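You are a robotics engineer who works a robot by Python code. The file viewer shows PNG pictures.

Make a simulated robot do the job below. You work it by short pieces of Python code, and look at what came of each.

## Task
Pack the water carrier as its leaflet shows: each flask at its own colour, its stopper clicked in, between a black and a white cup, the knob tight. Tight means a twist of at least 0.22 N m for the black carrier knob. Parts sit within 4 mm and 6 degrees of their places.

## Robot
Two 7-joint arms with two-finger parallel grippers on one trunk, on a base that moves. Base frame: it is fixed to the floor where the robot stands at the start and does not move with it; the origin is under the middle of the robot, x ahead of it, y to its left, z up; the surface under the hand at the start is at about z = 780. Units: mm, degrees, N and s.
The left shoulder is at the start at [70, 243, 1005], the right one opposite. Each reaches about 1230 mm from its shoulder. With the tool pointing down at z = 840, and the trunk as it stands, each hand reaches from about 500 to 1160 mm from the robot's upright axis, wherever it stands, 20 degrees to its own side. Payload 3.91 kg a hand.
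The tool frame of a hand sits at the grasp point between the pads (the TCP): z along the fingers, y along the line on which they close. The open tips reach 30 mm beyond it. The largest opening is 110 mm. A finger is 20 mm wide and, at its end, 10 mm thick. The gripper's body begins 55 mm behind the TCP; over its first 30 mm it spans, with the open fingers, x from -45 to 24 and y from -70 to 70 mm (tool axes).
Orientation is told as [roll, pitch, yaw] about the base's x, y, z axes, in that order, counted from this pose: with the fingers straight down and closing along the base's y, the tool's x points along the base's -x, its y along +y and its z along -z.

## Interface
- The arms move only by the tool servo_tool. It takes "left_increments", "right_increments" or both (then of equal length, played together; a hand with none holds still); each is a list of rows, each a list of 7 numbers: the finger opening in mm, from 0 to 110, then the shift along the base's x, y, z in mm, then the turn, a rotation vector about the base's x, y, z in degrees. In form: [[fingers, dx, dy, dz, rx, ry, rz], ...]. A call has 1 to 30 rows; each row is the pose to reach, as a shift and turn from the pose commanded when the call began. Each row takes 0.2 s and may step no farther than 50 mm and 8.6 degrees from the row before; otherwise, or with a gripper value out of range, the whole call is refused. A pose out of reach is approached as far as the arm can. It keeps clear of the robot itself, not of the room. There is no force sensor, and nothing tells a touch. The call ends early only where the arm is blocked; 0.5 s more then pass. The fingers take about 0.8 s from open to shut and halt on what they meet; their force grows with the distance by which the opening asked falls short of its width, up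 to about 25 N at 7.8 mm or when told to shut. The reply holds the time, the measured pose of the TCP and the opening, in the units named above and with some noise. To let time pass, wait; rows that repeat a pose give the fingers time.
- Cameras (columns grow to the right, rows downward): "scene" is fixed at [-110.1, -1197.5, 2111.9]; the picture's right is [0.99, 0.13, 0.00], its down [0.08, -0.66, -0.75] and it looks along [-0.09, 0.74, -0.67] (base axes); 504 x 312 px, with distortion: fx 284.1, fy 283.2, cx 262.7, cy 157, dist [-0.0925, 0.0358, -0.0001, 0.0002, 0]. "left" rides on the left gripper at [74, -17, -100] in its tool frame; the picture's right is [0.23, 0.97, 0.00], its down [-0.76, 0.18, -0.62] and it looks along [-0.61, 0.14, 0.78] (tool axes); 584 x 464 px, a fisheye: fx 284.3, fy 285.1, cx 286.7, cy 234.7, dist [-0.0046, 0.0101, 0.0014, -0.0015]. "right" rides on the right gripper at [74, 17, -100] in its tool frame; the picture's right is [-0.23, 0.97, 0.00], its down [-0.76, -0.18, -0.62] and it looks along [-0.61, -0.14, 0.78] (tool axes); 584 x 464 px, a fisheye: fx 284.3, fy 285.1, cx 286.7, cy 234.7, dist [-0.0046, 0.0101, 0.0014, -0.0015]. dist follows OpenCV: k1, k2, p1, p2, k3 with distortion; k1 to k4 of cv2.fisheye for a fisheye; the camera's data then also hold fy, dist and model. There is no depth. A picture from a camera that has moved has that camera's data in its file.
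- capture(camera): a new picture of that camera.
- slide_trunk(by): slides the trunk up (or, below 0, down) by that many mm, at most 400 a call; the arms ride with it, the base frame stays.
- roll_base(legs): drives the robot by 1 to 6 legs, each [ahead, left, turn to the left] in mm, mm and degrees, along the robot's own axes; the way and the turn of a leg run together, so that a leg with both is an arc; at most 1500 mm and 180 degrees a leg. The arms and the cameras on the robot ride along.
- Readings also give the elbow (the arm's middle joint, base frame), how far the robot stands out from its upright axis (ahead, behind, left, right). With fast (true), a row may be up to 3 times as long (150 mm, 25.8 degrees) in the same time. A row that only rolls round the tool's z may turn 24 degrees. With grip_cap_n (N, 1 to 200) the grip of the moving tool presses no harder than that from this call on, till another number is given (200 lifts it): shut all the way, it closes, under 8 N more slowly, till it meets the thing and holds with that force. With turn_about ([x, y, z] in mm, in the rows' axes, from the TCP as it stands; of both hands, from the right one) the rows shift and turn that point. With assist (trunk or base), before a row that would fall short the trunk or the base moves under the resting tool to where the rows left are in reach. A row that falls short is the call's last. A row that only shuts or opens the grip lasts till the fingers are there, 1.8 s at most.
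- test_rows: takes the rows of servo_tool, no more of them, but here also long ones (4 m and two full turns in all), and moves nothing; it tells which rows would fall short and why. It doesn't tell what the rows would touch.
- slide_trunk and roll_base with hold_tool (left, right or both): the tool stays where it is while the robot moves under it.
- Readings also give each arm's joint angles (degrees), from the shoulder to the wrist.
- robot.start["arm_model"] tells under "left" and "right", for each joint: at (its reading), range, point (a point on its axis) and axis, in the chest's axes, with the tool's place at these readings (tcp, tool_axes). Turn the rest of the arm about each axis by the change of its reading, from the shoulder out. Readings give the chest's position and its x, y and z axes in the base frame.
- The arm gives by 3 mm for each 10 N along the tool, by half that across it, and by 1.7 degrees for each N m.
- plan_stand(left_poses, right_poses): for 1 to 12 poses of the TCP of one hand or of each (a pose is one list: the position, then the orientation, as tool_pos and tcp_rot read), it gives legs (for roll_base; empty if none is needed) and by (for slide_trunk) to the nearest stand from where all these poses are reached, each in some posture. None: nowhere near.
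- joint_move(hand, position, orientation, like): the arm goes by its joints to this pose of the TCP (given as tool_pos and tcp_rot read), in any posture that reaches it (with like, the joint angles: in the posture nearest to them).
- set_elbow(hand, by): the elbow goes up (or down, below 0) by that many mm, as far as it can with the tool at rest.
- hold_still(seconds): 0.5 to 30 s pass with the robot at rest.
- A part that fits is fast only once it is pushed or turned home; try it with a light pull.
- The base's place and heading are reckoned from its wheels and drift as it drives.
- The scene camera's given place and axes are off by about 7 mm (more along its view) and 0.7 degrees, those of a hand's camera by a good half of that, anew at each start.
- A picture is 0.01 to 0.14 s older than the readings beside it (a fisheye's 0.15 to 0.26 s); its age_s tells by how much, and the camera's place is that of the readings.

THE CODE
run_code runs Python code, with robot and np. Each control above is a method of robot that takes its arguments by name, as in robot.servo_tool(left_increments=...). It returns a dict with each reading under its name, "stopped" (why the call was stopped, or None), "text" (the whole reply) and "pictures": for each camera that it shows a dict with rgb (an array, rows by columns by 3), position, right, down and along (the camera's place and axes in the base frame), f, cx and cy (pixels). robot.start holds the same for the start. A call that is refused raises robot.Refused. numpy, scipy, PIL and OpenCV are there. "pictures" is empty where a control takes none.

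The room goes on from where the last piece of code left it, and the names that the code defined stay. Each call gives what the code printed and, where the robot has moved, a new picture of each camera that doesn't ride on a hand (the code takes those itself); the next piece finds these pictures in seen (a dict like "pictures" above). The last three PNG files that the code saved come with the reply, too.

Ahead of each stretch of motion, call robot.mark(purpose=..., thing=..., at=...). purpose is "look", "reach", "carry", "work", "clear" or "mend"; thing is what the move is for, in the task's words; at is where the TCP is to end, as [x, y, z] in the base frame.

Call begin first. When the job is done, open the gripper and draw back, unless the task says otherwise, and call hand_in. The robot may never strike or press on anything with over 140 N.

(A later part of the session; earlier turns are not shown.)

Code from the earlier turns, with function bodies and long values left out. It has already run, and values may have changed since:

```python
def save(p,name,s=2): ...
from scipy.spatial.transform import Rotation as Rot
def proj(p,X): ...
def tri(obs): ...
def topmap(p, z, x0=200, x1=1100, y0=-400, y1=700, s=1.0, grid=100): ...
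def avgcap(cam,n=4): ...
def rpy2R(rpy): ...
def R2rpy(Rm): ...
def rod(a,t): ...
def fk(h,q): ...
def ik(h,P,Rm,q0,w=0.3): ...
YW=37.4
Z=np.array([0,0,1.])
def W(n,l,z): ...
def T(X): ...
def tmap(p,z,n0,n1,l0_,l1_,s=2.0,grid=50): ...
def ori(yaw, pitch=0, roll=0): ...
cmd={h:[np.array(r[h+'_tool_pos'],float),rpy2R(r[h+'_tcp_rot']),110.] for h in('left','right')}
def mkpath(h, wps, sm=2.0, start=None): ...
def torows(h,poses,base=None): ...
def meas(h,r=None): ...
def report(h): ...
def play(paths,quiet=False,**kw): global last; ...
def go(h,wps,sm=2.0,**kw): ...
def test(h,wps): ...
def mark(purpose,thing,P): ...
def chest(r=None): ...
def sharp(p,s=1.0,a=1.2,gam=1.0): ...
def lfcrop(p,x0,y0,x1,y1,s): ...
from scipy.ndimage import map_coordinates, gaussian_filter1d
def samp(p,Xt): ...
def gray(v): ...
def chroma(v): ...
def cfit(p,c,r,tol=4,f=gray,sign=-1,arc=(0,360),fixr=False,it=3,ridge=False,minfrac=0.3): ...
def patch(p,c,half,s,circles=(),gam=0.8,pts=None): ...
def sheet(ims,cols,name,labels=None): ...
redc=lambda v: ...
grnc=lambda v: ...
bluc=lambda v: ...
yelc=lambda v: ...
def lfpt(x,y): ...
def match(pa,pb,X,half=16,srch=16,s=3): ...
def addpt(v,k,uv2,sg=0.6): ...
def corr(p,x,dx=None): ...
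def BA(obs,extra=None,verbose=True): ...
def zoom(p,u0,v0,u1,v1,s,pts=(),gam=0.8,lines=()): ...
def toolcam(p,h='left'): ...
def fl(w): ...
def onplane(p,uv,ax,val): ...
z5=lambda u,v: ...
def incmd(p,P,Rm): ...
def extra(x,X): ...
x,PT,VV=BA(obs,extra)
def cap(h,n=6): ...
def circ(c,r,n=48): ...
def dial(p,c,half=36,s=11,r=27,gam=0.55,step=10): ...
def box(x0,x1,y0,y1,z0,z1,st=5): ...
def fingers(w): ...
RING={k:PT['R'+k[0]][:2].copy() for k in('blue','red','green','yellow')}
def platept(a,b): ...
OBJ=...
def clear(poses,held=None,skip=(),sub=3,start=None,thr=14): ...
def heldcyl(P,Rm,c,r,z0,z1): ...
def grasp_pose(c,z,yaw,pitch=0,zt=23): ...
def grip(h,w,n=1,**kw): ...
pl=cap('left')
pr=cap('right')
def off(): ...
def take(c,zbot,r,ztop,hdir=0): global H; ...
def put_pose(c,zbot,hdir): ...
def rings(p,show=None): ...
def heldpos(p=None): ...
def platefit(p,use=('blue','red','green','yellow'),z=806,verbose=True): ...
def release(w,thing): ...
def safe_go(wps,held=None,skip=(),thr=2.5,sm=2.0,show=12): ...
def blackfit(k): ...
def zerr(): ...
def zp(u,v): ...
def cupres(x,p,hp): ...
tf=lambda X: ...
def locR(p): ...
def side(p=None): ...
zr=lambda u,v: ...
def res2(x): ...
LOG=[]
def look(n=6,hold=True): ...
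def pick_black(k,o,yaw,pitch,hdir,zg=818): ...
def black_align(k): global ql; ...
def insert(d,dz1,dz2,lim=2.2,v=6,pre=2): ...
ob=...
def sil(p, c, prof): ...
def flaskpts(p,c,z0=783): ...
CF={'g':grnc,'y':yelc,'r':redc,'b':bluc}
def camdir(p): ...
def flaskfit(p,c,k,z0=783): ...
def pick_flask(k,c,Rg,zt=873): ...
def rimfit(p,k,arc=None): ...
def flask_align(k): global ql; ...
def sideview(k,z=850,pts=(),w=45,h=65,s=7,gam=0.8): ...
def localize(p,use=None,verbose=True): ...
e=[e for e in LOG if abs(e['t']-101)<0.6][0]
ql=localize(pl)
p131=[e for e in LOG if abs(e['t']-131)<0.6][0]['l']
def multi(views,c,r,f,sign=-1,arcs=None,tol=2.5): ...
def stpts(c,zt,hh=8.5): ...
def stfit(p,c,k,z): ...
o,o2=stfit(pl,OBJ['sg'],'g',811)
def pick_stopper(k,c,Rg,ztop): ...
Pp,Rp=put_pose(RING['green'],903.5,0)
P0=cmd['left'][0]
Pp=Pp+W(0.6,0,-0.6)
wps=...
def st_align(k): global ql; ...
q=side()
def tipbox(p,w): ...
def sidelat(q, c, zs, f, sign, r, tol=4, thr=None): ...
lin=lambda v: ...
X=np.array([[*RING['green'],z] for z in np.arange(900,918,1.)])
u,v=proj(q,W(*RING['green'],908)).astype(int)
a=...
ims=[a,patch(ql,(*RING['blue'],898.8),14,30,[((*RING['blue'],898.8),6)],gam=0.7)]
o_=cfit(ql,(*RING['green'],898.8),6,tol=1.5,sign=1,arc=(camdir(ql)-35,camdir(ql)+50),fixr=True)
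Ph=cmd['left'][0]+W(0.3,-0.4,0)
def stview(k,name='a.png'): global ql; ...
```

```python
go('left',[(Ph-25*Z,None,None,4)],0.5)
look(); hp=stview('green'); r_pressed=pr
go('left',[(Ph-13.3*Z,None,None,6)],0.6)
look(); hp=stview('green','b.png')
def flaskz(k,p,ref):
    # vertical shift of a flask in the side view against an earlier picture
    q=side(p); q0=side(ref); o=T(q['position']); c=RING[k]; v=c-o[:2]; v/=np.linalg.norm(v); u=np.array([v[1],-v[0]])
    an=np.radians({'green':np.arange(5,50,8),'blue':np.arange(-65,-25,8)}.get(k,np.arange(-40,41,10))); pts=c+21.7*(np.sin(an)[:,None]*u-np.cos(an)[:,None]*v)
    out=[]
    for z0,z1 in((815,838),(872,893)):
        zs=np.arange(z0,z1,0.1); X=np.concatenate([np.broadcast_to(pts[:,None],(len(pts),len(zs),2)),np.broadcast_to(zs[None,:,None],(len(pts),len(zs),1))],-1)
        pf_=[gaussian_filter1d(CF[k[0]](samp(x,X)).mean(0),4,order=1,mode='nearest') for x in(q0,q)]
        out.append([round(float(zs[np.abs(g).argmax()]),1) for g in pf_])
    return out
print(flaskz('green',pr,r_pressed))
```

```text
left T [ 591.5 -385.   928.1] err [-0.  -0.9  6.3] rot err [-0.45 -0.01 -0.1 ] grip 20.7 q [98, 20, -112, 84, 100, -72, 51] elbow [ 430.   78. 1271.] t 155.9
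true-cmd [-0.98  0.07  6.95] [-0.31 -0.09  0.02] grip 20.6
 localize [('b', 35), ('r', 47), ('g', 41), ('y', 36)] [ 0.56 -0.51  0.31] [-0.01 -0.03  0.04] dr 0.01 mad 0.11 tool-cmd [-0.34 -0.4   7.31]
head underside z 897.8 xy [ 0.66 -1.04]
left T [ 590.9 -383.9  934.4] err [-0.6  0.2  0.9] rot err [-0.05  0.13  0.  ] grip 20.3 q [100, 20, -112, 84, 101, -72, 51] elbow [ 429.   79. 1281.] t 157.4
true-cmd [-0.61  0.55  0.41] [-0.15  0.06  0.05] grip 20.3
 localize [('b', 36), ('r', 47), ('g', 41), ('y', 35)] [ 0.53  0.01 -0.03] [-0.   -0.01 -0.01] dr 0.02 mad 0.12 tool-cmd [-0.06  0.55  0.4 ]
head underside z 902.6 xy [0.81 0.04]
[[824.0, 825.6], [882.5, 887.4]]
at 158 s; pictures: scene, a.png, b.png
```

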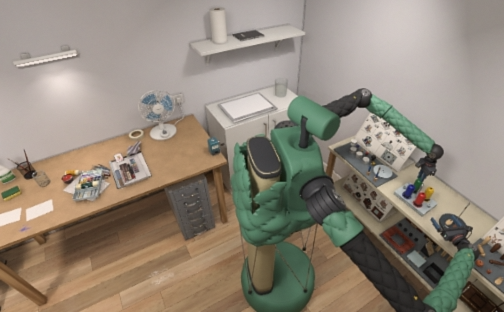

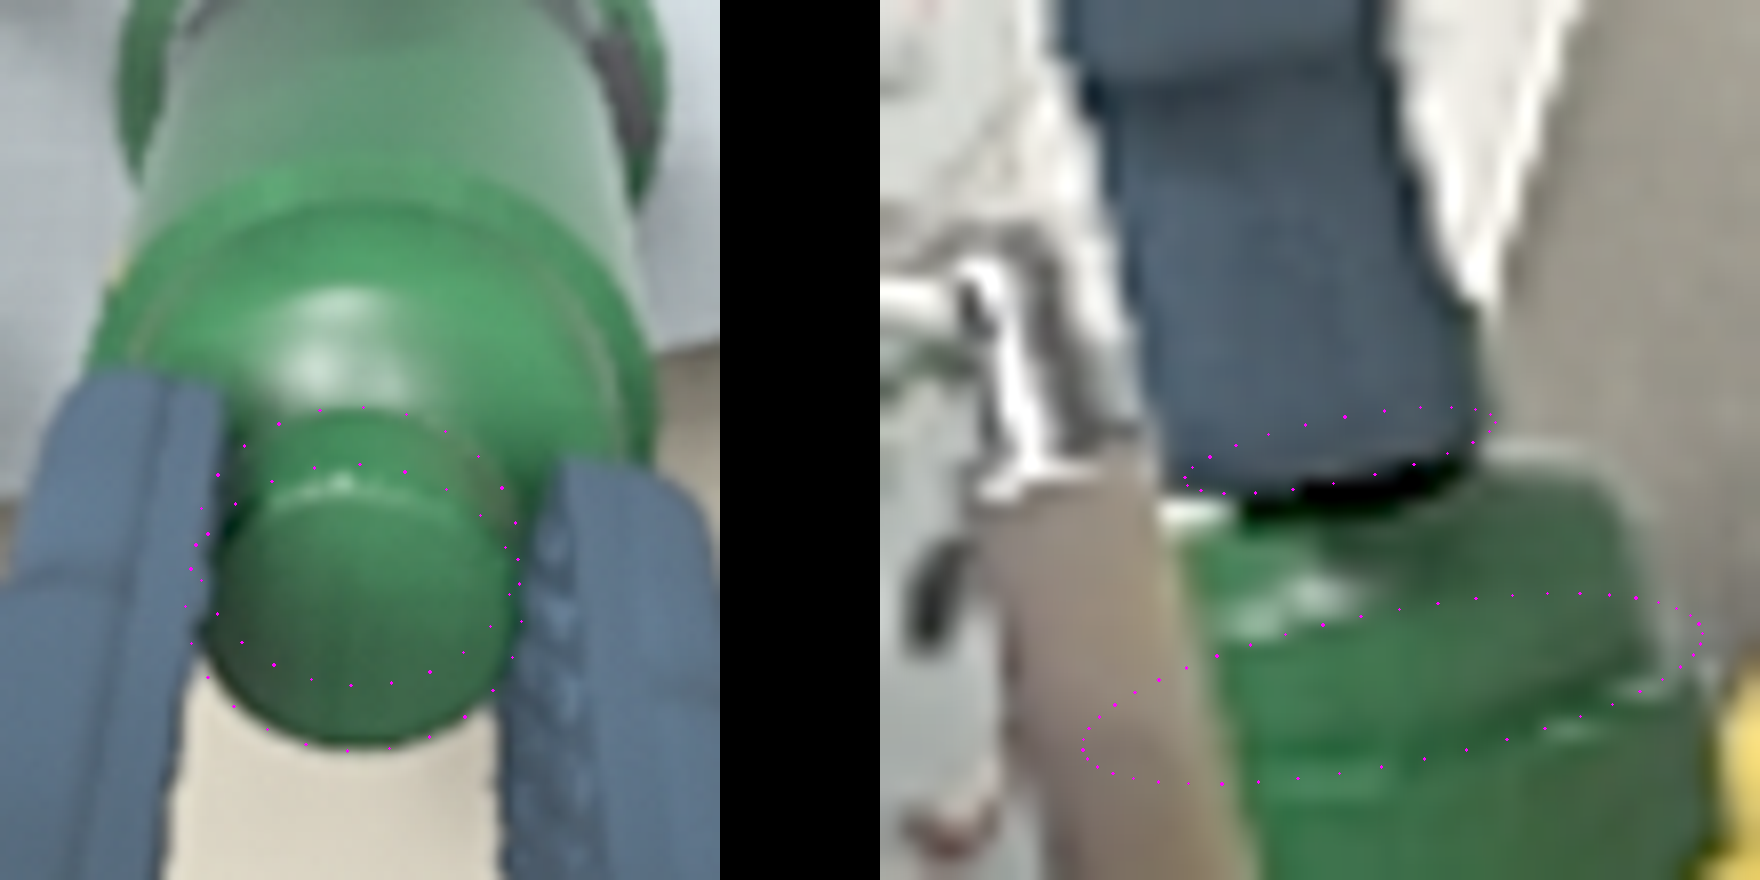

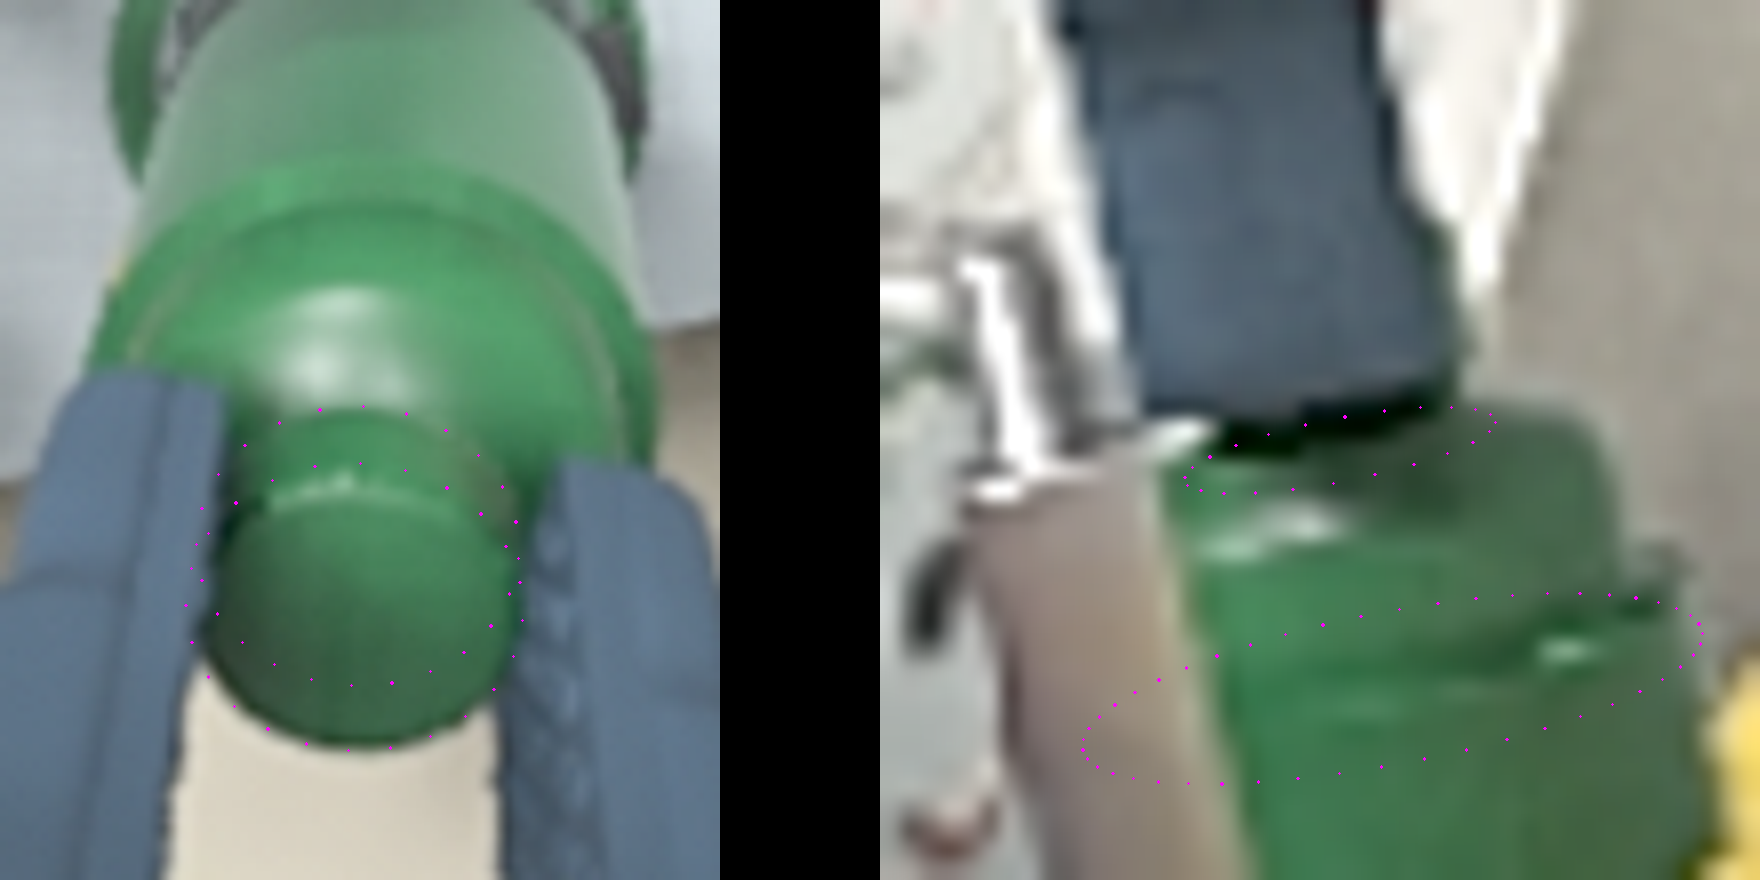

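```python
go('left',[(Ph-18.6*Z,None,None,5)],0.5)
release(32,'green stopper'); OBJ['Sg']=[*RING['green'],10.8,907]
for yaw in(-90,-80,-70,-60,-50,-40):
    Pg=W(*OBJ['sy'][:2],807.5-7+30); print(yaw,clear([[Pg,ori(yaw),32.]],start=[Pg+40*Z,ori(yaw),32.],thr=25))
```

```text
left T [ 591.2 -384.7  929. ] err [-0.3 -0.6  0.8] rot err [-0.1   0.27  0.1 ] grip 20.3 q [99, 20, -112, 84, 101, -72, 51] elbow [ 429.   78. 1274.] t 158.5
grip 32.6
-90 {('body', 'b2'): (21.7, 0), ('fing', 'w1'): (13.5, 0), ('fing', 'sy'): (5.2, 0), ('fing', 'knob'): (18.8, 0), ('fing', 'disc'): (14.4, 0), ('fing', 'mat'): (12.5, 0)}
-80 {('fing', 'w1'): (17.4, 0), ('fing', 'sy'): (5.2, 0), ('fing', 'knob'): (13.8, 0), ('fing', 'disc'): (12.4, 0), ('fing', 'mat'): (12.5, 0)}
-70 {('fing', 'w1'): (20.3, 0), ('fing', 'sy'): (5.2, 0), ('fing', 'knob'): (10.4, 0), ('fing', 'disc'): (8.9, 0), ('fing', 'mat'): (12.5, 0)}
-60 {('fing', 'w1'): (23.2, 0), ('fing', 'sy'): (5.2, 0), ('fing', 'knob'): (9.2, 0), ('fing', 'disc'): (4.6, 0), ('fing', 'mat'): (12.5, 0)}
-50 {('fing', 'w1'): (20.0, 0), ('fing', 'sy'): (5.2, 0), ('fing', 'knob'): (10.4, 0), ('fing', 'disc'): (0.9, 0), ('fing', 'mat'): (12.5, 0)}
-40 {('fing', 'w1'): (17.1, 0), ('fing', 'sy'): (5.2, 0), ('fing', 'knob'): (10.8, 0), ('fing', 'disc'): (-2.0, 0), ('body', 'b2'): (22.9, 0), ('fing', 'mat'): (12.5, 0)}
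at 159 s; pictures: scene
```

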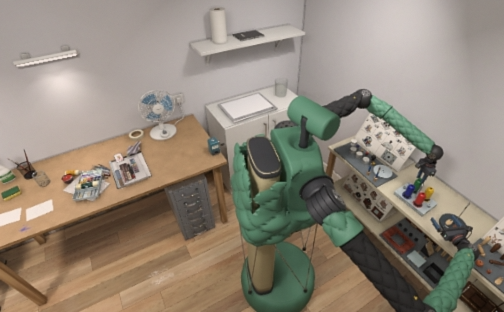

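```python
P0=cmd['left'][0]; Rg=ori(-78); Pg=W(*OBJ['sy'][:2],807.5-7+30)
mark('reach','yellow stopper',Pg)
wps=[(P0+W(0,0,24),None,None,22),(P0+W(0,30,42),None,None,35),(W(570,-180,955),ori(-62),None),(Pg+W(0,-12,80),Rg,None),(Pg+50*Z,Rg,None,35),(Pg+24*Z,Rg,None,22)]
safe_go(wps,sm=1.6,show=20)
look(); save(pl,'l.png')
o,o2=stfit(pl,OBJ['sy'],'y',807.5)
p145=[e for e in LOG if abs(e['t']-145)<0.6][0]['l']; p153=[e for e in LOG if abs(e['t']-153)<0.6][0]['l']
ob=[]
for p in(VV['l0'],p131,p145,pl,localize(p153)):
    a=np.degrees(np.arctan2(*((T(p['position'])[:2]-OBJ['sy'][:2])[[1,0]])))
    oo=cfit(p,(*OBJ['sy'][:2],807),10.7,tol=3,f=gray,sign=-1,fixr=True); ob.append((p,oo['uv']))
X,e=tri(ob); print(T(X),e)
sheet([zoom(pl,240,140,320,220,10,stpts(o['c'],807.5,8)),sideview('green',880,circ([*RING['green'],906.8],10.7)+circ([*RING['green'],898.8],10.7),w=35,h=35,s=12)],2,'a.png')
```

```text
13 rows {('fing', 'post'): (16.7, 0), ('fing', 'stud'): (14.7, 0), ('fing', 'Fg'): (1.4, 0), ('fing', 'Sg'): (4.5, 1), ('fing', 'knob'): (19.5, 12), ('fing', 'w1'): (18.9, 12), ('fing', 'sy'): (17.8, 12)}
Traceback (most recent call last):
  File "code74", line 5, in <module>
    safe_go(wps,sm=1.6,show=20)
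    ~~~~~~~^^^^^^^^^^^^^^^^^^^^
  File "code30", line 11, in safe_go
    if cl and min(v[0] for v in cl.values())<thr: raise RuntimeError('too close')
                                                  ^^^^^^^^^^^^^^^^^^^^^^^^^^^^^^^
RuntimeError: too close
at 159 s; pictures: none, as the robot has not moved
```

```python
for k in 'gyrb': OBJ['F'+k][3]=895.5
safe_go(wps,sm=1.6,show=20)
look(); save(pl,'l.png')
o,o2=stfit(pl,OBJ['sy'],'y',807.5)
p145=[e for e in LOG if abs(e['t']-145)<0.6][0]['l']; p153=[e for e in LOG if abs(e['t']-153)<0.6][0]['l']
ob=[]
for p in(VV['l0'],p131,p145,pl,localize(p153)):
    oo=cfit(p,(*OBJ['sy'][:2],807),10.7,tol=3,f=gray,sign=-1,fixr=True); ob.append((p,oo['uv']))
X,e=tri(ob); print(T(X),e)
sheet([zoom(pl,240,140,320,220,10,stpts(o['c'],807.5,8)),sideview('green',880,circ([*RING['green'],906.8],10.7)+circ([*RING['green'],898.8],10.7),w=35,h=35,s=12)],2,'a.png')
```

```text
13 rows {('fing', 'post'): (16.7, 0), ('fing', 'stud'): (14.7, 0), ('fing', 'Fg'): (4.9, 0), ('fing', 'Sg'): (4.5, 1), ('fing', 'knob'): (19.5, 12), ('fing', 'w1'): (18.9, 12), ('fing', 'sy'): (17.8, 12)}
left T [550.6 -74.2 855.7] err [-0.9 -0.4  1.2] rot err [-0.14  0.17 -0.1 ] grip 32.6 q [98, 51, -117, 106, 88, -68, -7] elbow [ 352.  356. 1243.] t 162.9
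true-cmd [-0.97 -0.65  1.89] [-0.22  0.12  0.09] grip 32.6
top [552.56 -73.24] 0.1 under [553.38 -75.14] 0.22
 localize [('b', 36), ('r', 47), ('g', 45), ('y', 38)] [-0.    1.7  -0.23] [ 0.04 -0.02 -0.02] dr -0.01 mad 0.12 tool-cmd [  40.09 -310.05   92.73]
[552.64584831 -73.41358199 807.3359565 ] [array([0.8, 0.3]), array([ 0.3, -1.3]), array([-0.5,  0. ]), array([-0.6,  0.6]), array([0.2, 0.7])]
at 163 s; pictures: scene, l.png, a.png
```

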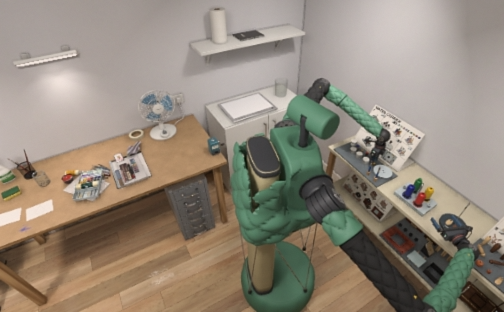

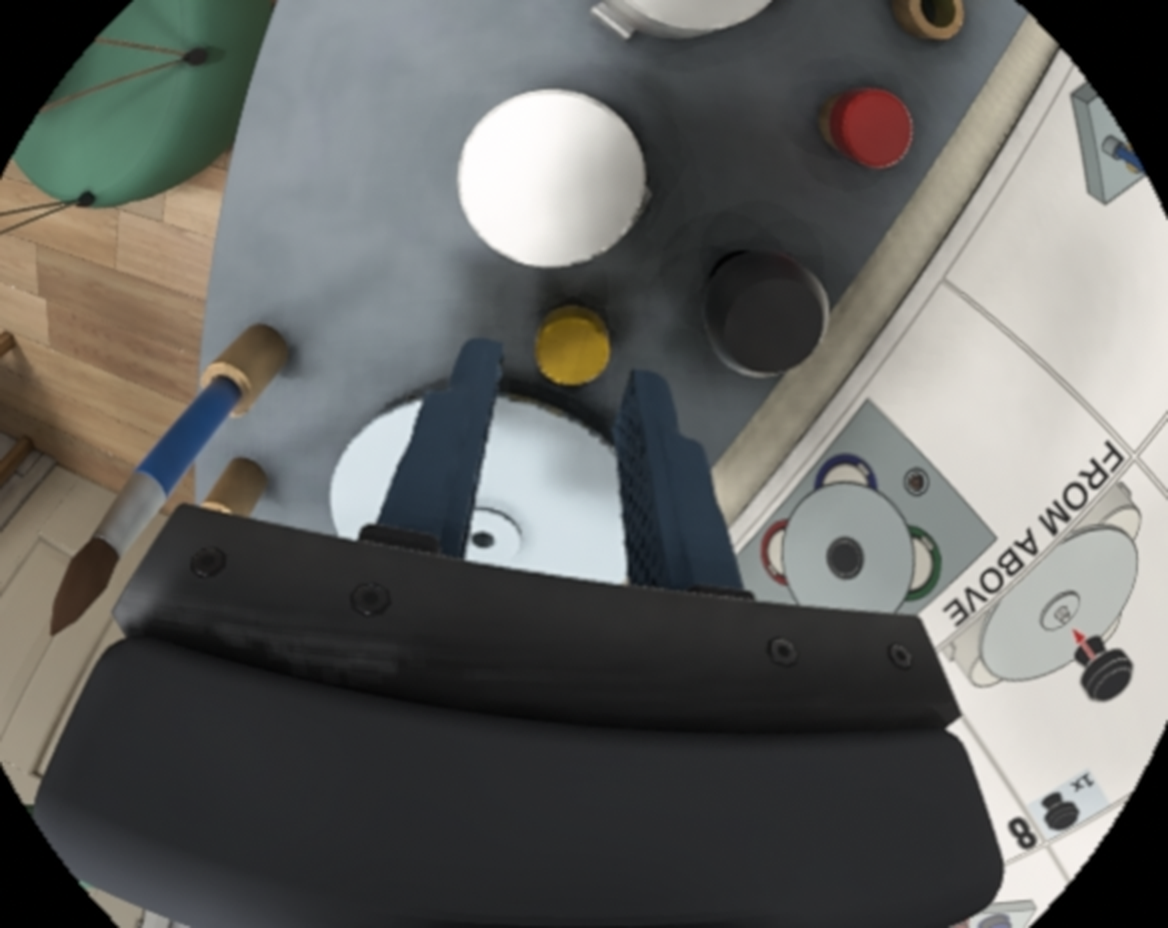

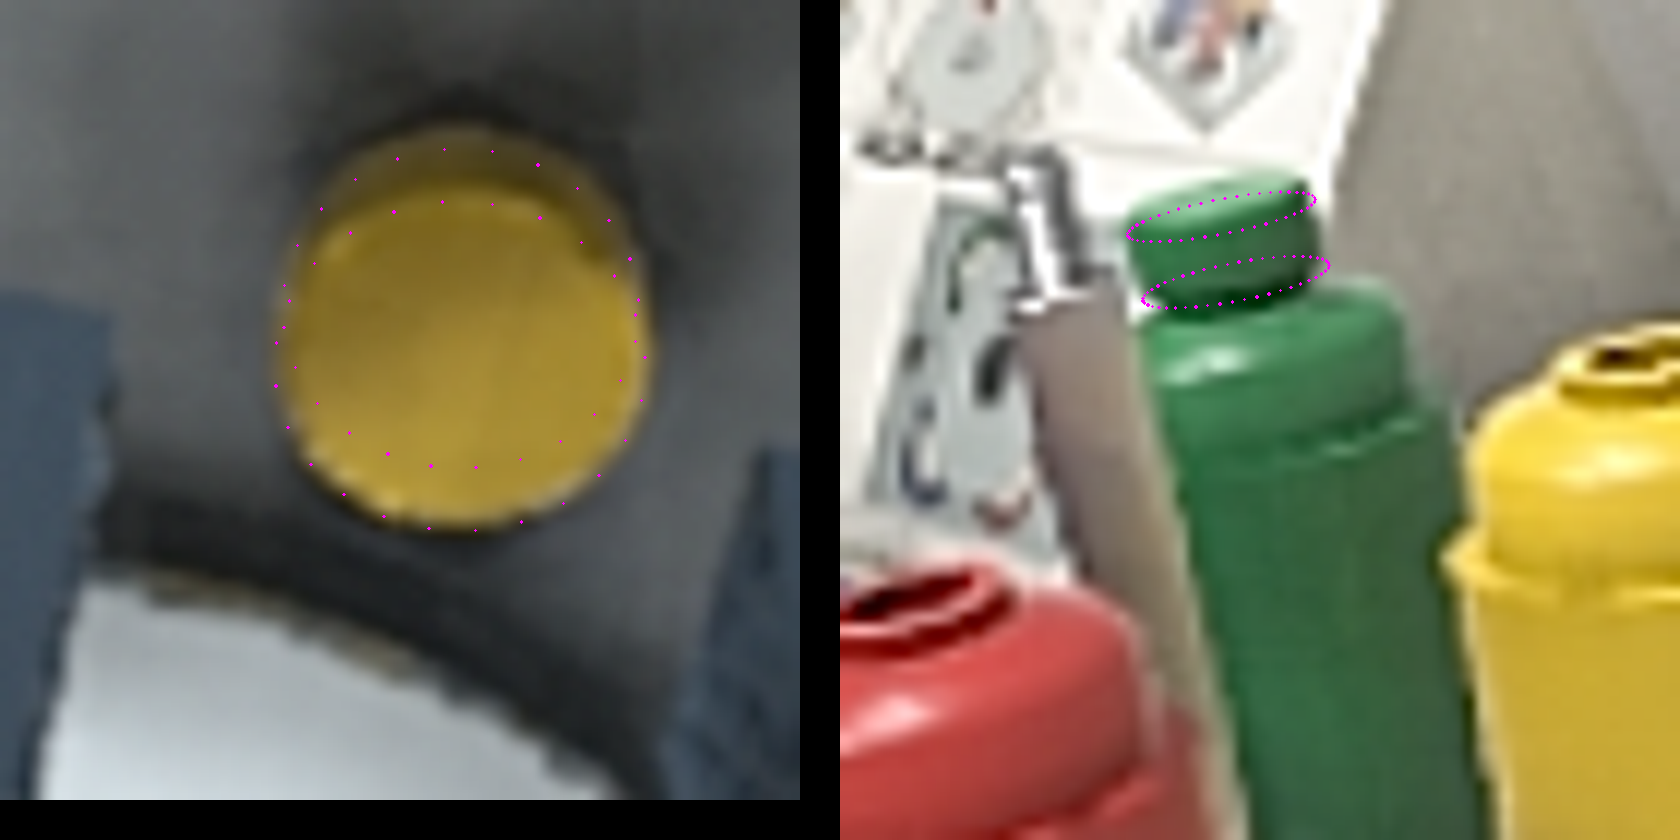

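```python
def pick_stopper(k,c,Rg,ztop):
    key='s'+k; OBJ[key][:2]=c[:2]; d=off(); d[2]=0
    go('left',[(W(*c[:2],ztop-8.3+30)-d+0.5*Rg[:,1],Rg,None,11)],1.0)
    if zerr()>2.5: raise RuntimeError('blocked')
    look(4,False); o,o2=stfit(pl,c,k,ztop)
    if o['mad']>0.4 or np.linalg.norm(o['c'][:2]-c[:2])>4: save(pl,'l.png'); raise RuntimeError('moved')
    grip('left',0); look()
    a=camdir(pl); o=cfit(pl,(*c[:2],ztop-0.5),10.7,tol=2.5,f=CF[k],sign=-1,arc=(a+125,a+240),fixr=True)
    o2=cfit(pl,(*o['c'][:2],ztop-9),10.7,tol=2,f=CF[k],sign=-1,arc=(a-50,a+65),fixr=True); print(o['c'],o['mad'],o2['c'],o2['mad'])
    cc=o['c'][:2]
    take(cc,ztop-16.5,10.7,ztop,0); H['R']=cmd['left'][1].T@Rot.from_euler('z',YW,degrees=True).as_matrix(); H['p'][1]=-0.55; OBJ[key][3]=ztop-9 if k!='y' else 780
    return cc
cc=pick_stopper('y',np.array([552.5,-73.1]),Rg,807.3)
zoom(pl,235,145,325,235,10,stpts(cc,807.3,9),gam=0.6).save('b.png')
Pp,Rp=put_pose(RING['yellow']+[0.6,0.1],904,53); P0=cmd['left'][0]; Pp=Pp+W(0.3,0,-0.6)
mark('carry','yellow stopper',Pp-13*Z)
wps=[(P0+W(0,0,30),None,None,16),(P0+W(5,-25,100),None,None),(W(600,-260,985),ori(-40),None),(W(605,-400,990),Rp,None),(Pp+W(0,8,32),Rp,None,35),(Pp+W(0,0,16),Rp,None,22),(Pp,Rp,None,10)]
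safe_go(wps,H['cyl'],sm=1.6,show=20,skip=('sy',)); look()
def st_align(k):
    global ql
    ql=localize(pl); hp=heldpos(ql); a=camdir(ql); c=RING[k]
    s=cfit(ql,(*c,881.3),21.7,tol=2.5,f=CF[k[0]],sign=-1,arc=(a-55,a+65),fixr=True)
    hl=cfit(ql,(*s['c'][:2],898.8),6,tol=1.5,sign=1,arc=(a-35,a+50),fixr=True)
    print('held',(hp[:2]-c).round(2),'z',hp[2].round(1),'shoulder',(s['c'][:2]-c).round(2),round(s['mad'],2),'hole',hl and (hl['c'][:2]-c).round(2))
    q=side(); u,v=proj(q,W(*c,903)).astype(int)
    res,uu=sidelat(q,c,hp[2]+np.array([1.5,2.5,3.5]),lin if k!='yellow' else yelc,-1 if k!='yellow' else 1,5.9,tol=3); print('side plug',[tuple(map(float,np.round(x,2))) for x in res],'held along',round(float((hp[:2]-c)@uu),2),uu.round(2))
    pts=circ([*c,898.8],6,24)+circ([*c,898.8],9,24)+circ([*c,881.3],21.7)
    sheet([zoom(ql,235,115,325,225,9,pts+stpts(hp,hp[2]+16.5,9),gam=0.7),zoom(q,u-20,v-25,u+20,v+20,22,pts+circ(hp,5.9,24)+circ(hp+[0,0,7.5],10.7,24),gam=0.7)],2,'a.png')
    return hp,s,hl
hp,s,hl=st_align('yellow')
```

```text
left T [553.9 -73.2 829. ] err [-0.  -0.8  0. ] rot err [-0.14  0.17 -0.1 ] grip 32.6 q [97, 50, -119, 105, 88, -66, -8] elbow [ 355.  347. 1229.] t 164.5
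true-cmd [-1.29 -1.43  0.07] [-0.12  0.13 -0.06] grip 32.6
top [550.52 -70.23] 0.24 under [550.44 -70.04] 0.1
grip 20.7
true-cmd [-1.36 -1.86 -0.1 ] [-0.08  0.16 -0.07] grip 20.7
[552.03517582 -73.04277445 806.8       ] 0.10124984224523459 [551.40221286 -72.32242881 798.3       ] 0.10163990330447881
in hand [ 1.28 -0.2  38.1 ]
17 rows {('fing', 'w1'): (17.0, 0), ('fing', 'knob'): (13.8, 0), ('fing', 'disc'): (12.8, 0), ('fing', 'mat'): (12.7, 0), ('held', 'w1'): (19.4, 0), ('held', 'disc'): (15.1, 1), ('held', 'Fy'): (7.9, 16), ('fing', 'Fy'): (16.0, 16)}
left T [ 596.2 -462.   941.7] err [-0.6  0.5  0.2] rot err [ 0.08  0.18 -0.2 ] grip 20.7 q [98, 12, -111, 75, 103, -74, 50] elbow [ 426.    4. 1268.] t 170.3
true-cmd [-0.25 -0.67  1.14] [-0.02 -0.02 -0.1 ] grip 20.7
 localize [('b', 33), ('r', 34), ('g', 35), ('y', 42)] [0.14 1.27 0.03] [ 0.02 -0.03  0.13] dr -0.02 mad 0.09 tool-cmd [-0.01  0.81  1.2 ]
held [0.93 0.91] z 904.6 shoulder [0.42 0.3 ] 0.05 hole [0.35 0.41]
side plug [(906.1, -0.3, 5.4), (907.1, -0.4, 5.6), (908.1, -0.35, 5.85)] held along 0.31 [ 0.85 -0.52]
at 171 s; pictures: scene, b.png, a.png
```

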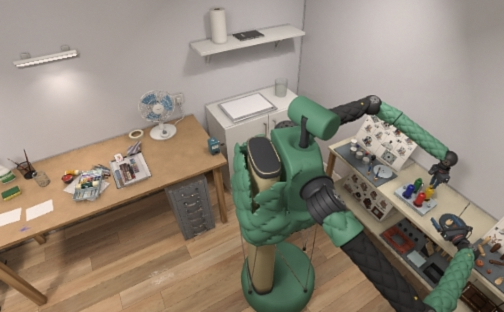

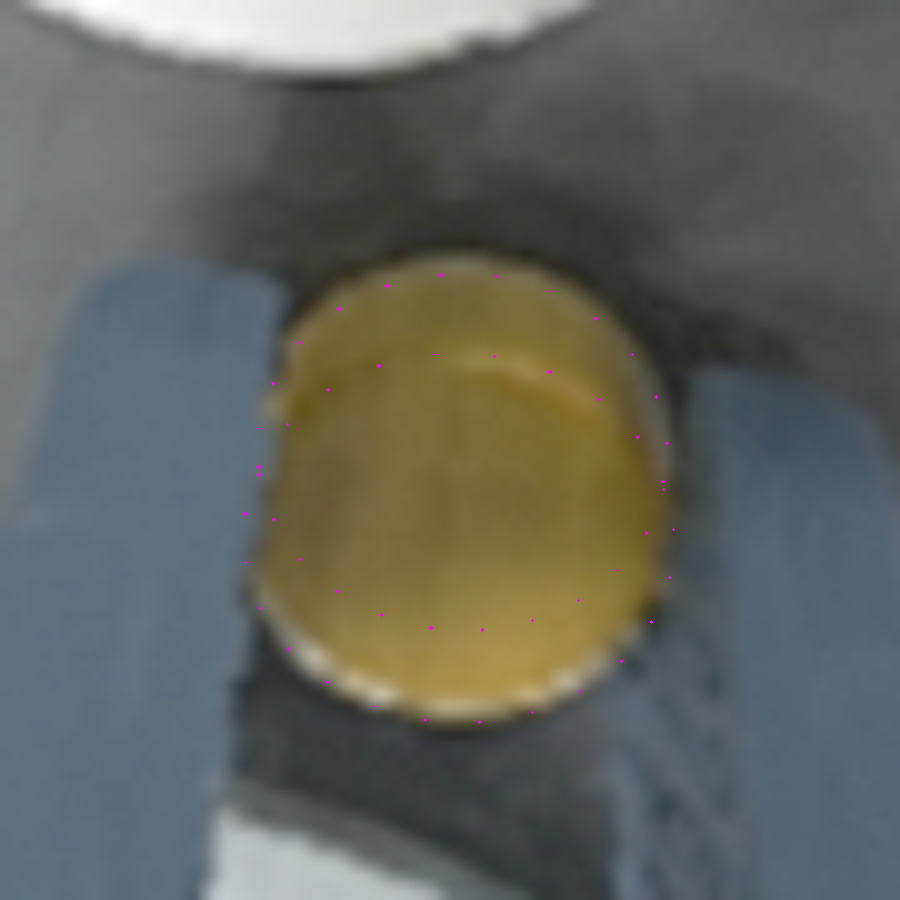

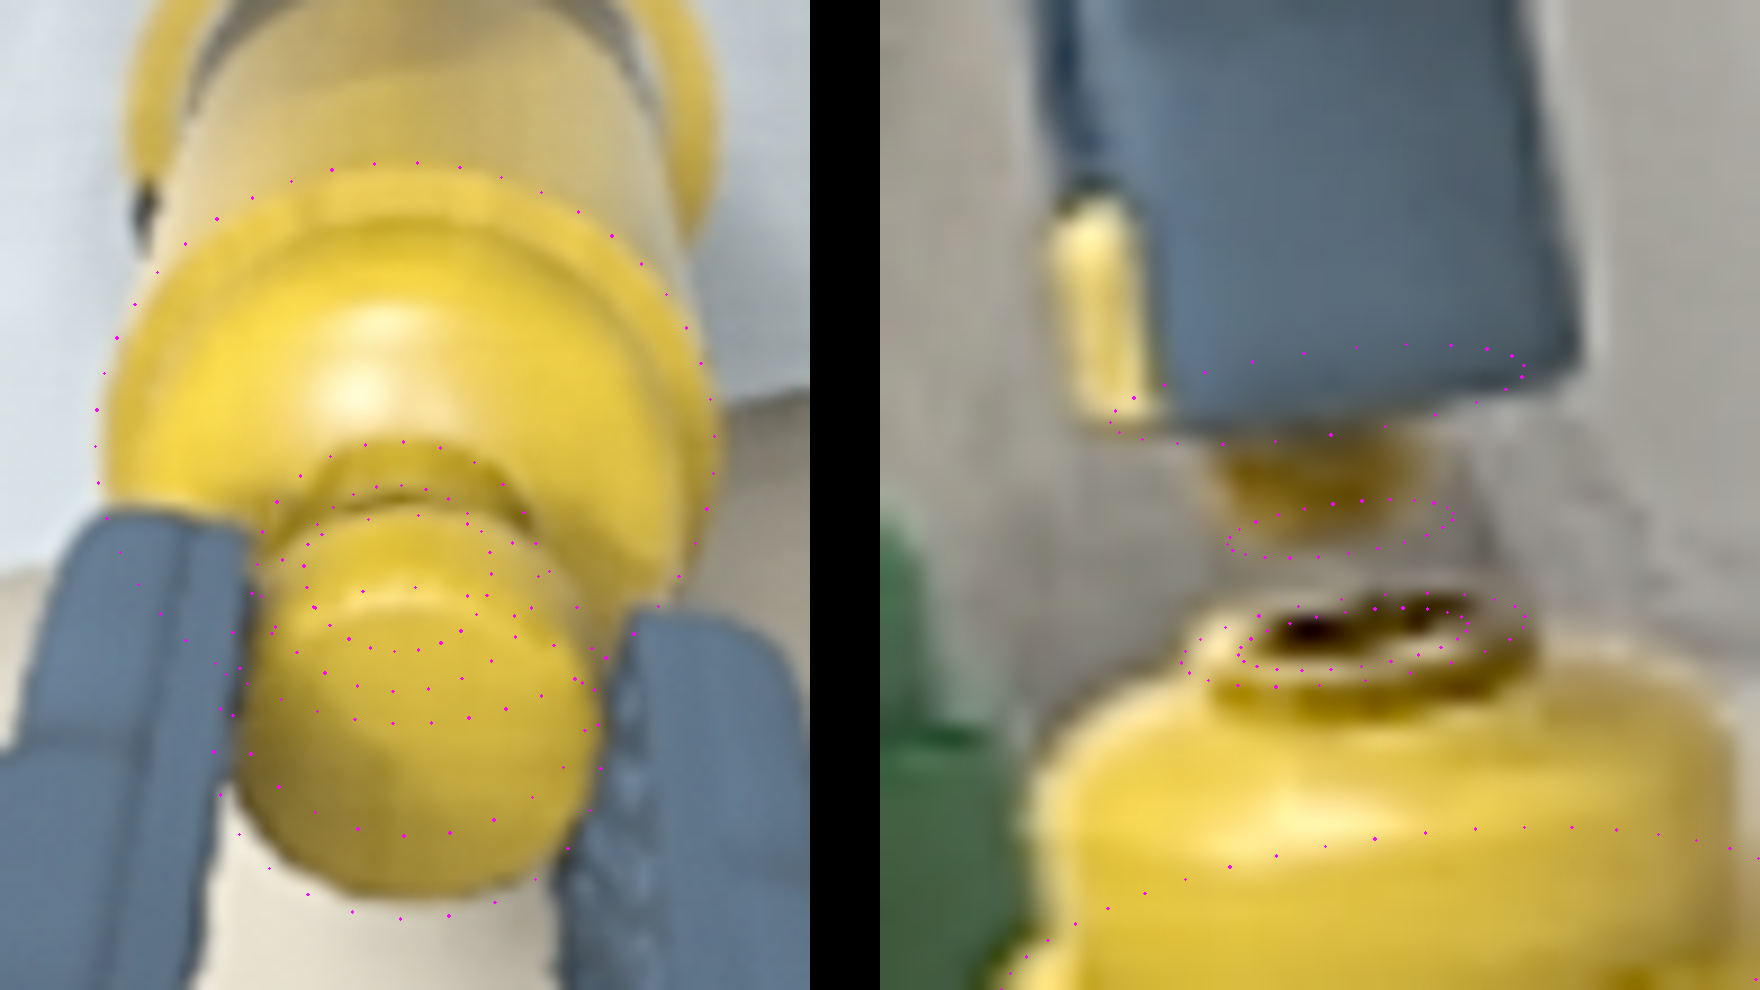

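```python
def stview(k,name='a.png'):
    global ql
    ql=localize(pl); hp=heldpos(ql); print('head underside z',(hp[2]+7.5).round(1),'xy',(hp[:2]-RING[k]).round(2))
    q=side(); u,v=proj(q,W(*RING[k],898)).astype(int); c=RING[k]
    return hp,[zoom(ql,235,125,325,235,5,stpts(hp,hp[2]+16.5,9),gam=0.7),zoom(q,u-25,v-22,u+25,v+23,12,circ([*c,898.8],10.7,24)+circ([*c,881.3],21.7),gam=0.7)]
def click_in(k,d,hp):
    global Ph,dc
    Ph=cmd['left'][0]+W(d[0],d[1],0); dc=hp[2]+7.5-898.6
    mark('work',k+' stopper',Ph-dc*Z)
    go('left',[(Ph-2.5*Z,None,None,4),(Ph-(dc-3.5)*Z,None,None,6)],0.6)
    if zerr()>2.3: raise RuntimeError('caught on the neck')
    go('left',[(Ph-(dc+6.5)*Z,None,None,4)],0.6)
    look(); h1,im1=stview(k); ref=pr
    if h1[2]+7.5>900.3: sheet(im1,2,'a.png'); raise RuntimeError('not home')
    go('left',[(Ph-(dc-4)*Z,None,None,6)],0.6)
    look(); h2_,im2=stview(k); print(flaskz(k,pr,ref)); sheet(im1+im2,2,'a.png')
click_in('yellow',[0.2,-0.95],hp)
```

```text
left T [ 596.4 -463.   932. ] err [-0.5  0.4  0.5] rot err [ 0.08  0.18 -0.2 ] grip 20.7 q [98, 12, -111, 74, 102, -73, 50] elbow [ 424.    4. 1264.] t 171.6
left T [ 596.9 -463.9  928.2] err [ 0.  -0.5  6.7] rot err [ 0.04  0.09 -0.2 ] grip 20.7 q [97, 12, -111, 74, 102, -73, 50] elbow [ 429.    0. 1261.] t 172.6
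true-cmd [ 0.44 -1.22  6.77] [0.02 0.02 0.02] grip 20.7
 localize [('b', 32), ('r', 31), ('g', 33), ('y', 42)] [0.19 1.23 0.3 ] [ 0.03 -0.02  0.04] dr -0.03 mad 0.07 tool-cmd [0.69 0.11 7.09]
head underside z 898.0 xy [ 1.79 -0.71]
left T [ 595.9 -464.   932.7] err [-1.1 -0.6  0.7] rot err [ 0.08  0.18 -0.2 ] grip 20.7 q [98, 12, -111, 74, 102, -73, 50] elbow [ 426.   -2. 1264.] t 174.1
true-cmd [-1.09 -0.53  0.38] [ 0.08 -0.   -0.15] grip 20.7
 localize [('b', 33), ('r', 32), ('g', 36), ('y', 42)] [0.99 0.74 0.43] [ 0.01 -0.04  0.18] dr -0.0 mad 0.1 tool-cmd [0.03 0.46 0.86]
head underside z 902.3 xy [ 1.16 -0.33]
[[824.8, 826.2], [892.2, 886.5]]
at 175 s; pictures: scene, a.png
```

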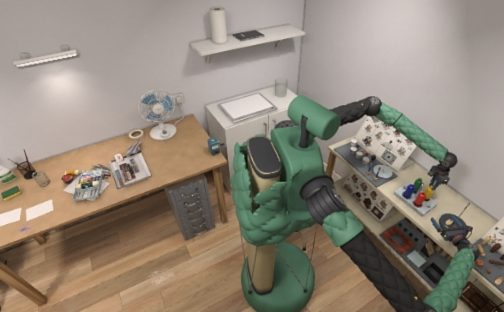

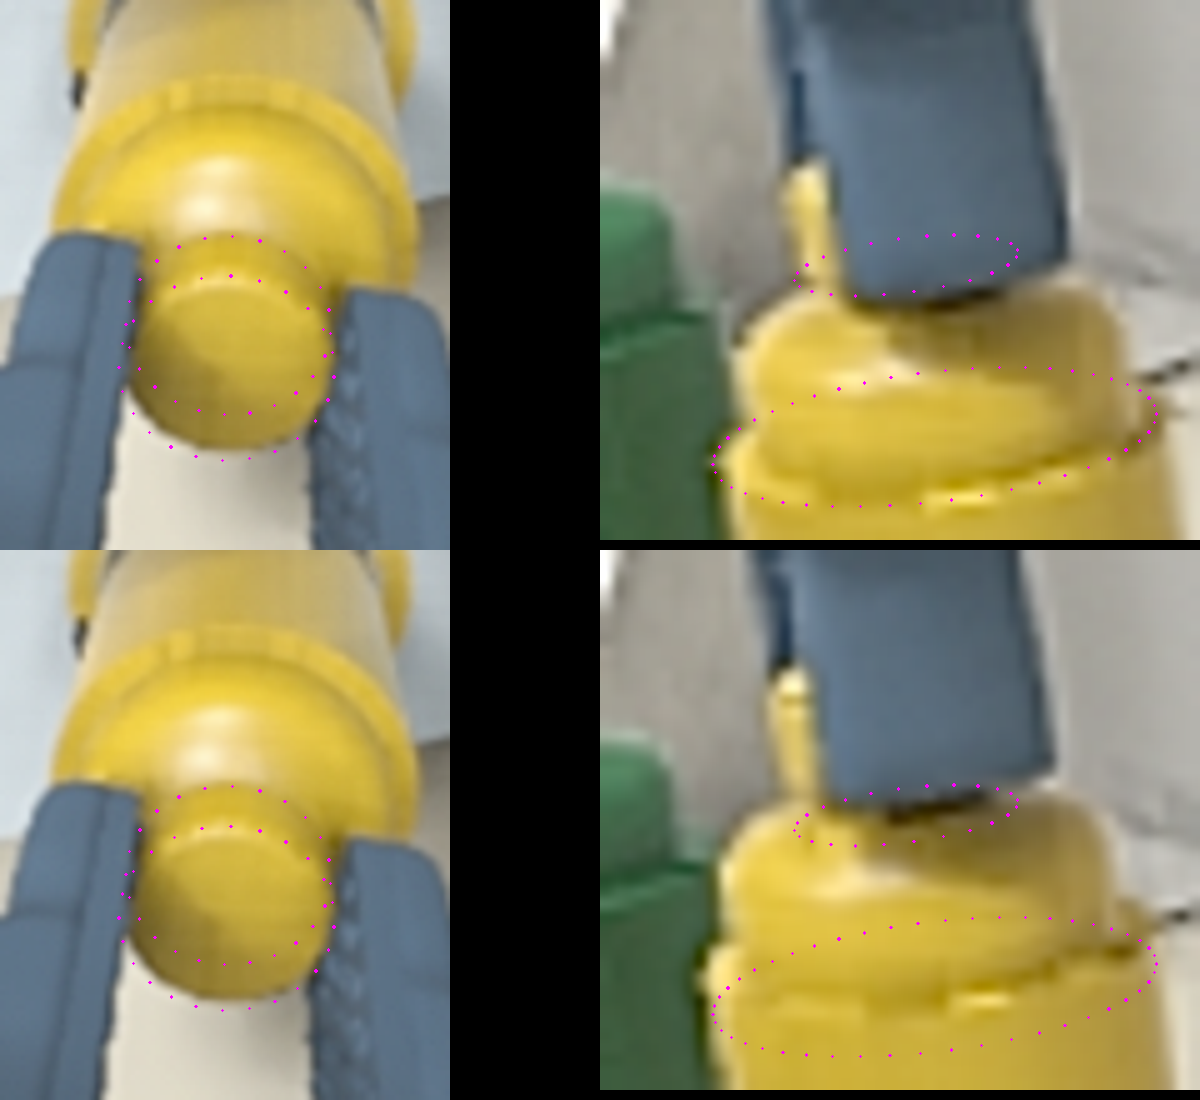

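```python
def st_done(k):
    go('left',[(Ph-(dc+0.8)*Z,None,None,5)],0.5)
    release(32,k+' stopper'); OBJ['S'+k[0]]=[*RING[k],10.8,908]
st_done('yellow'); OBJ.pop('sy')
OBJ['sr'][:2]=[594.8,27.3]
P0=cmd['left'][0]; Rg=ori(-25); Pg=W(*OBJ['sr'][:2],811-8+30)
mark('reach','red stopper',Pg)
wps=[(P0+W(0,0,24),None,None,22),(P0+W(12,15,45),None,None,35),(W(605,-350,975),Rg,None),(W(590,-100,955),Rg,None),(Pg+W(0,-15,85),Rg,None),(Pg+52*Z,Rg,None,35),(Pg+24*Z,Rg,None,22)]
safe_go(wps,sm=1.6,show=20)
look(); save(pl,'l.png')
o,o2=stfit(pl,OBJ['sr'],'r',811)
sheet([zoom(pl,240,140,320,220,10,stpts(o['c'],811,9)),sideview('yellow',880,circ([*RING['yellow'],907.8],10.7)+circ([*RING['yellow'],898.8],10.7),w=35,h=35,s=12)],2,'a.png')
```

```text
left T [ 596.7 -462.5  927.4] err [-0.3  0.9  0.2] rot err [ 0.08  0.18 -0.2 ] grip 20.7 q [97, 12, -111, 74, 102, -73, 50] elbow [ 427.    2. 1262.] t 175.2
grip 31.5
16 rows {('fing', 'Fy'): (4.1, 0), ('fing', 'Sy'): (4.2, 1), ('fing', 'knob'): (8.6, 15), ('fing', 'sr'): (16.8, 15)}
left T [594.6  27.8 856.9] err [-0.2  0.5 -0.1] rot err [ 0.13  0.27 -0.2 ] grip 31.5 q [101, 57, -121, 102, 91, -67, 34] elbow [ 314.  406. 1250.] t 180.2
true-cmd [1.14 0.65 2.53] [ 0.06  0.04 -0.05] grip 31.5
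top [597.    28.03] 0.2 under [599.    27.29] 0.2
at 181 s; pictures: scene, l.png, a.png
```

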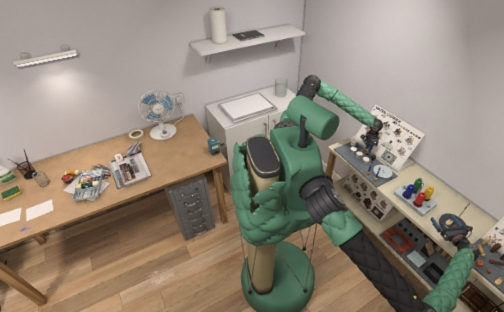

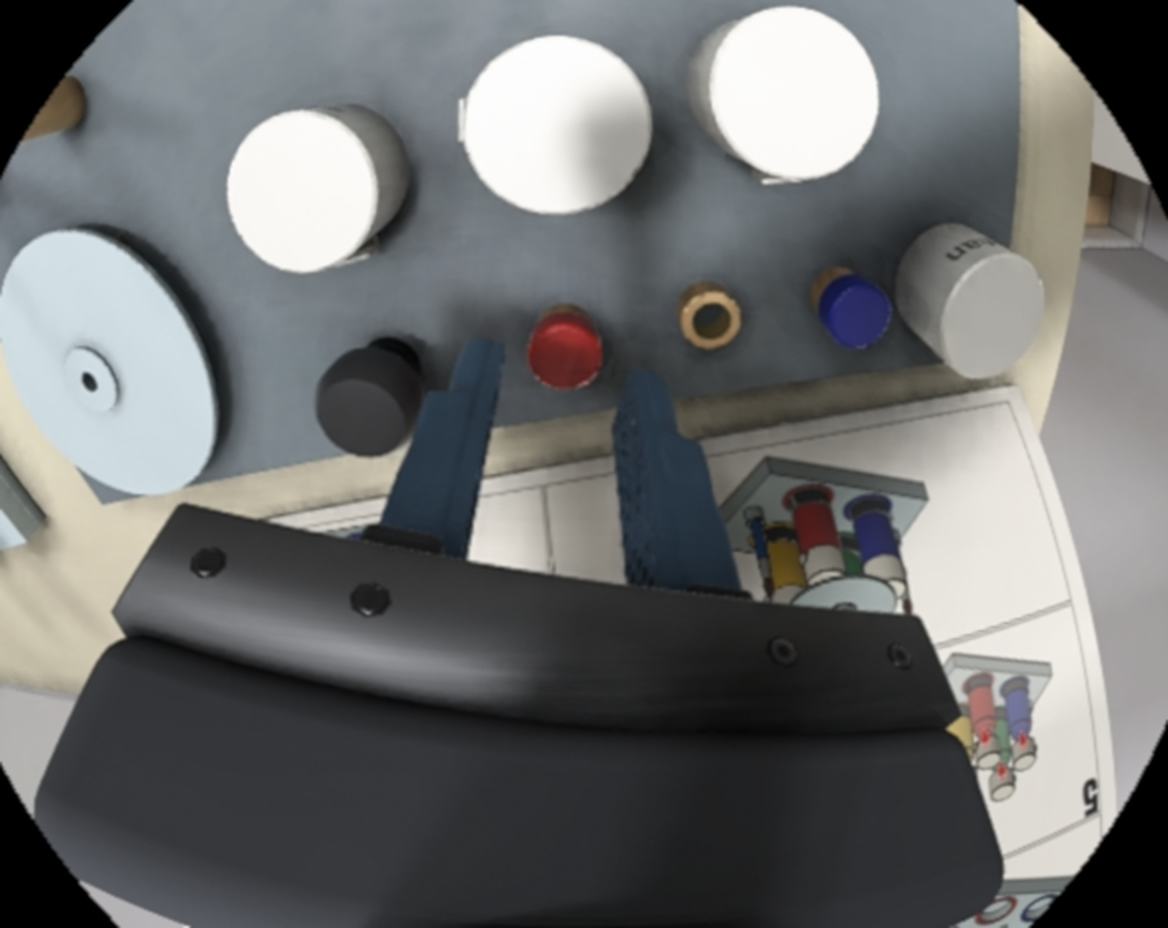

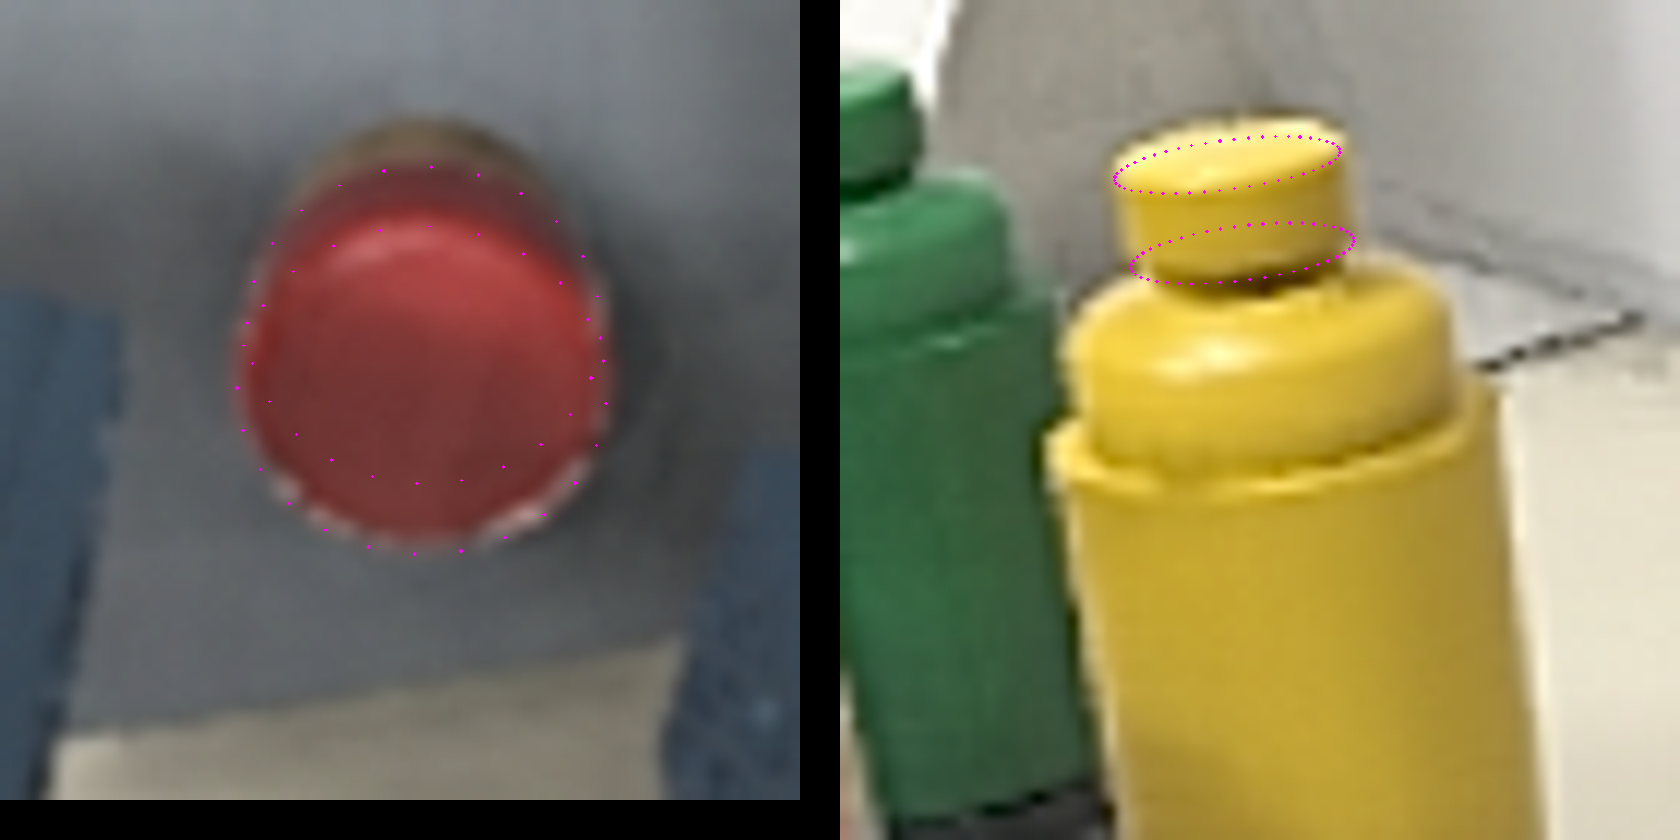

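```python
def fixz(p,c=None,w=0.25):
    c=cmd['left'] if c is None else c
    dz=p['tP'][2]-c[0][2]-0.9; rv=Rot.from_matrix(c[1]@p['tR'].T).as_rotvec(degrees=True)*0.5; dR=Rot.from_rotvec(rv,degrees=True).as_matrix()
    tP=p['tP']-(1-w)*dz*Z; q=corr(p,np.zeros(6),np.r_[tP+dR@(p['position']-p['tP'])-p['position'],rv]); q['tP']=tP; q['tR']=dR@p['tR']; return q
def lg(t): e=min(LOG,key=lambda e:abs(e['t']-t)); return fixz(e['l'],e['cmd'])
pl=fixz(pl); p163=lg(163.4); p145=lg(145.3); p131=lg(131); p181=pl
o,o2=stfit(pl,OBJ['sr'],'r',811)
def knobpts(c,zt=832): return circ([*c[:2],zt],13,24)+circ([*c[:2],zt-5],17.5,36)+circ([*c[:2],zt-16],17.5,36)+circ([*c[:2],788],10,24)
c=[595.5,-28]
ims=[]
for p in(p163,p181,p145,p131):
    u,v=proj(p,W(*c,812)).astype(int); ims.append(zoom(p,u-40,v-40,u+40,v+40,9,knobpts(c),gam=0.5))
sheet(ims,2,'a.png')
```

```text
top [596.3   28.17] 0.15 under [598.52  27.44] 0.22
at 181 s; pictures: a.png
```

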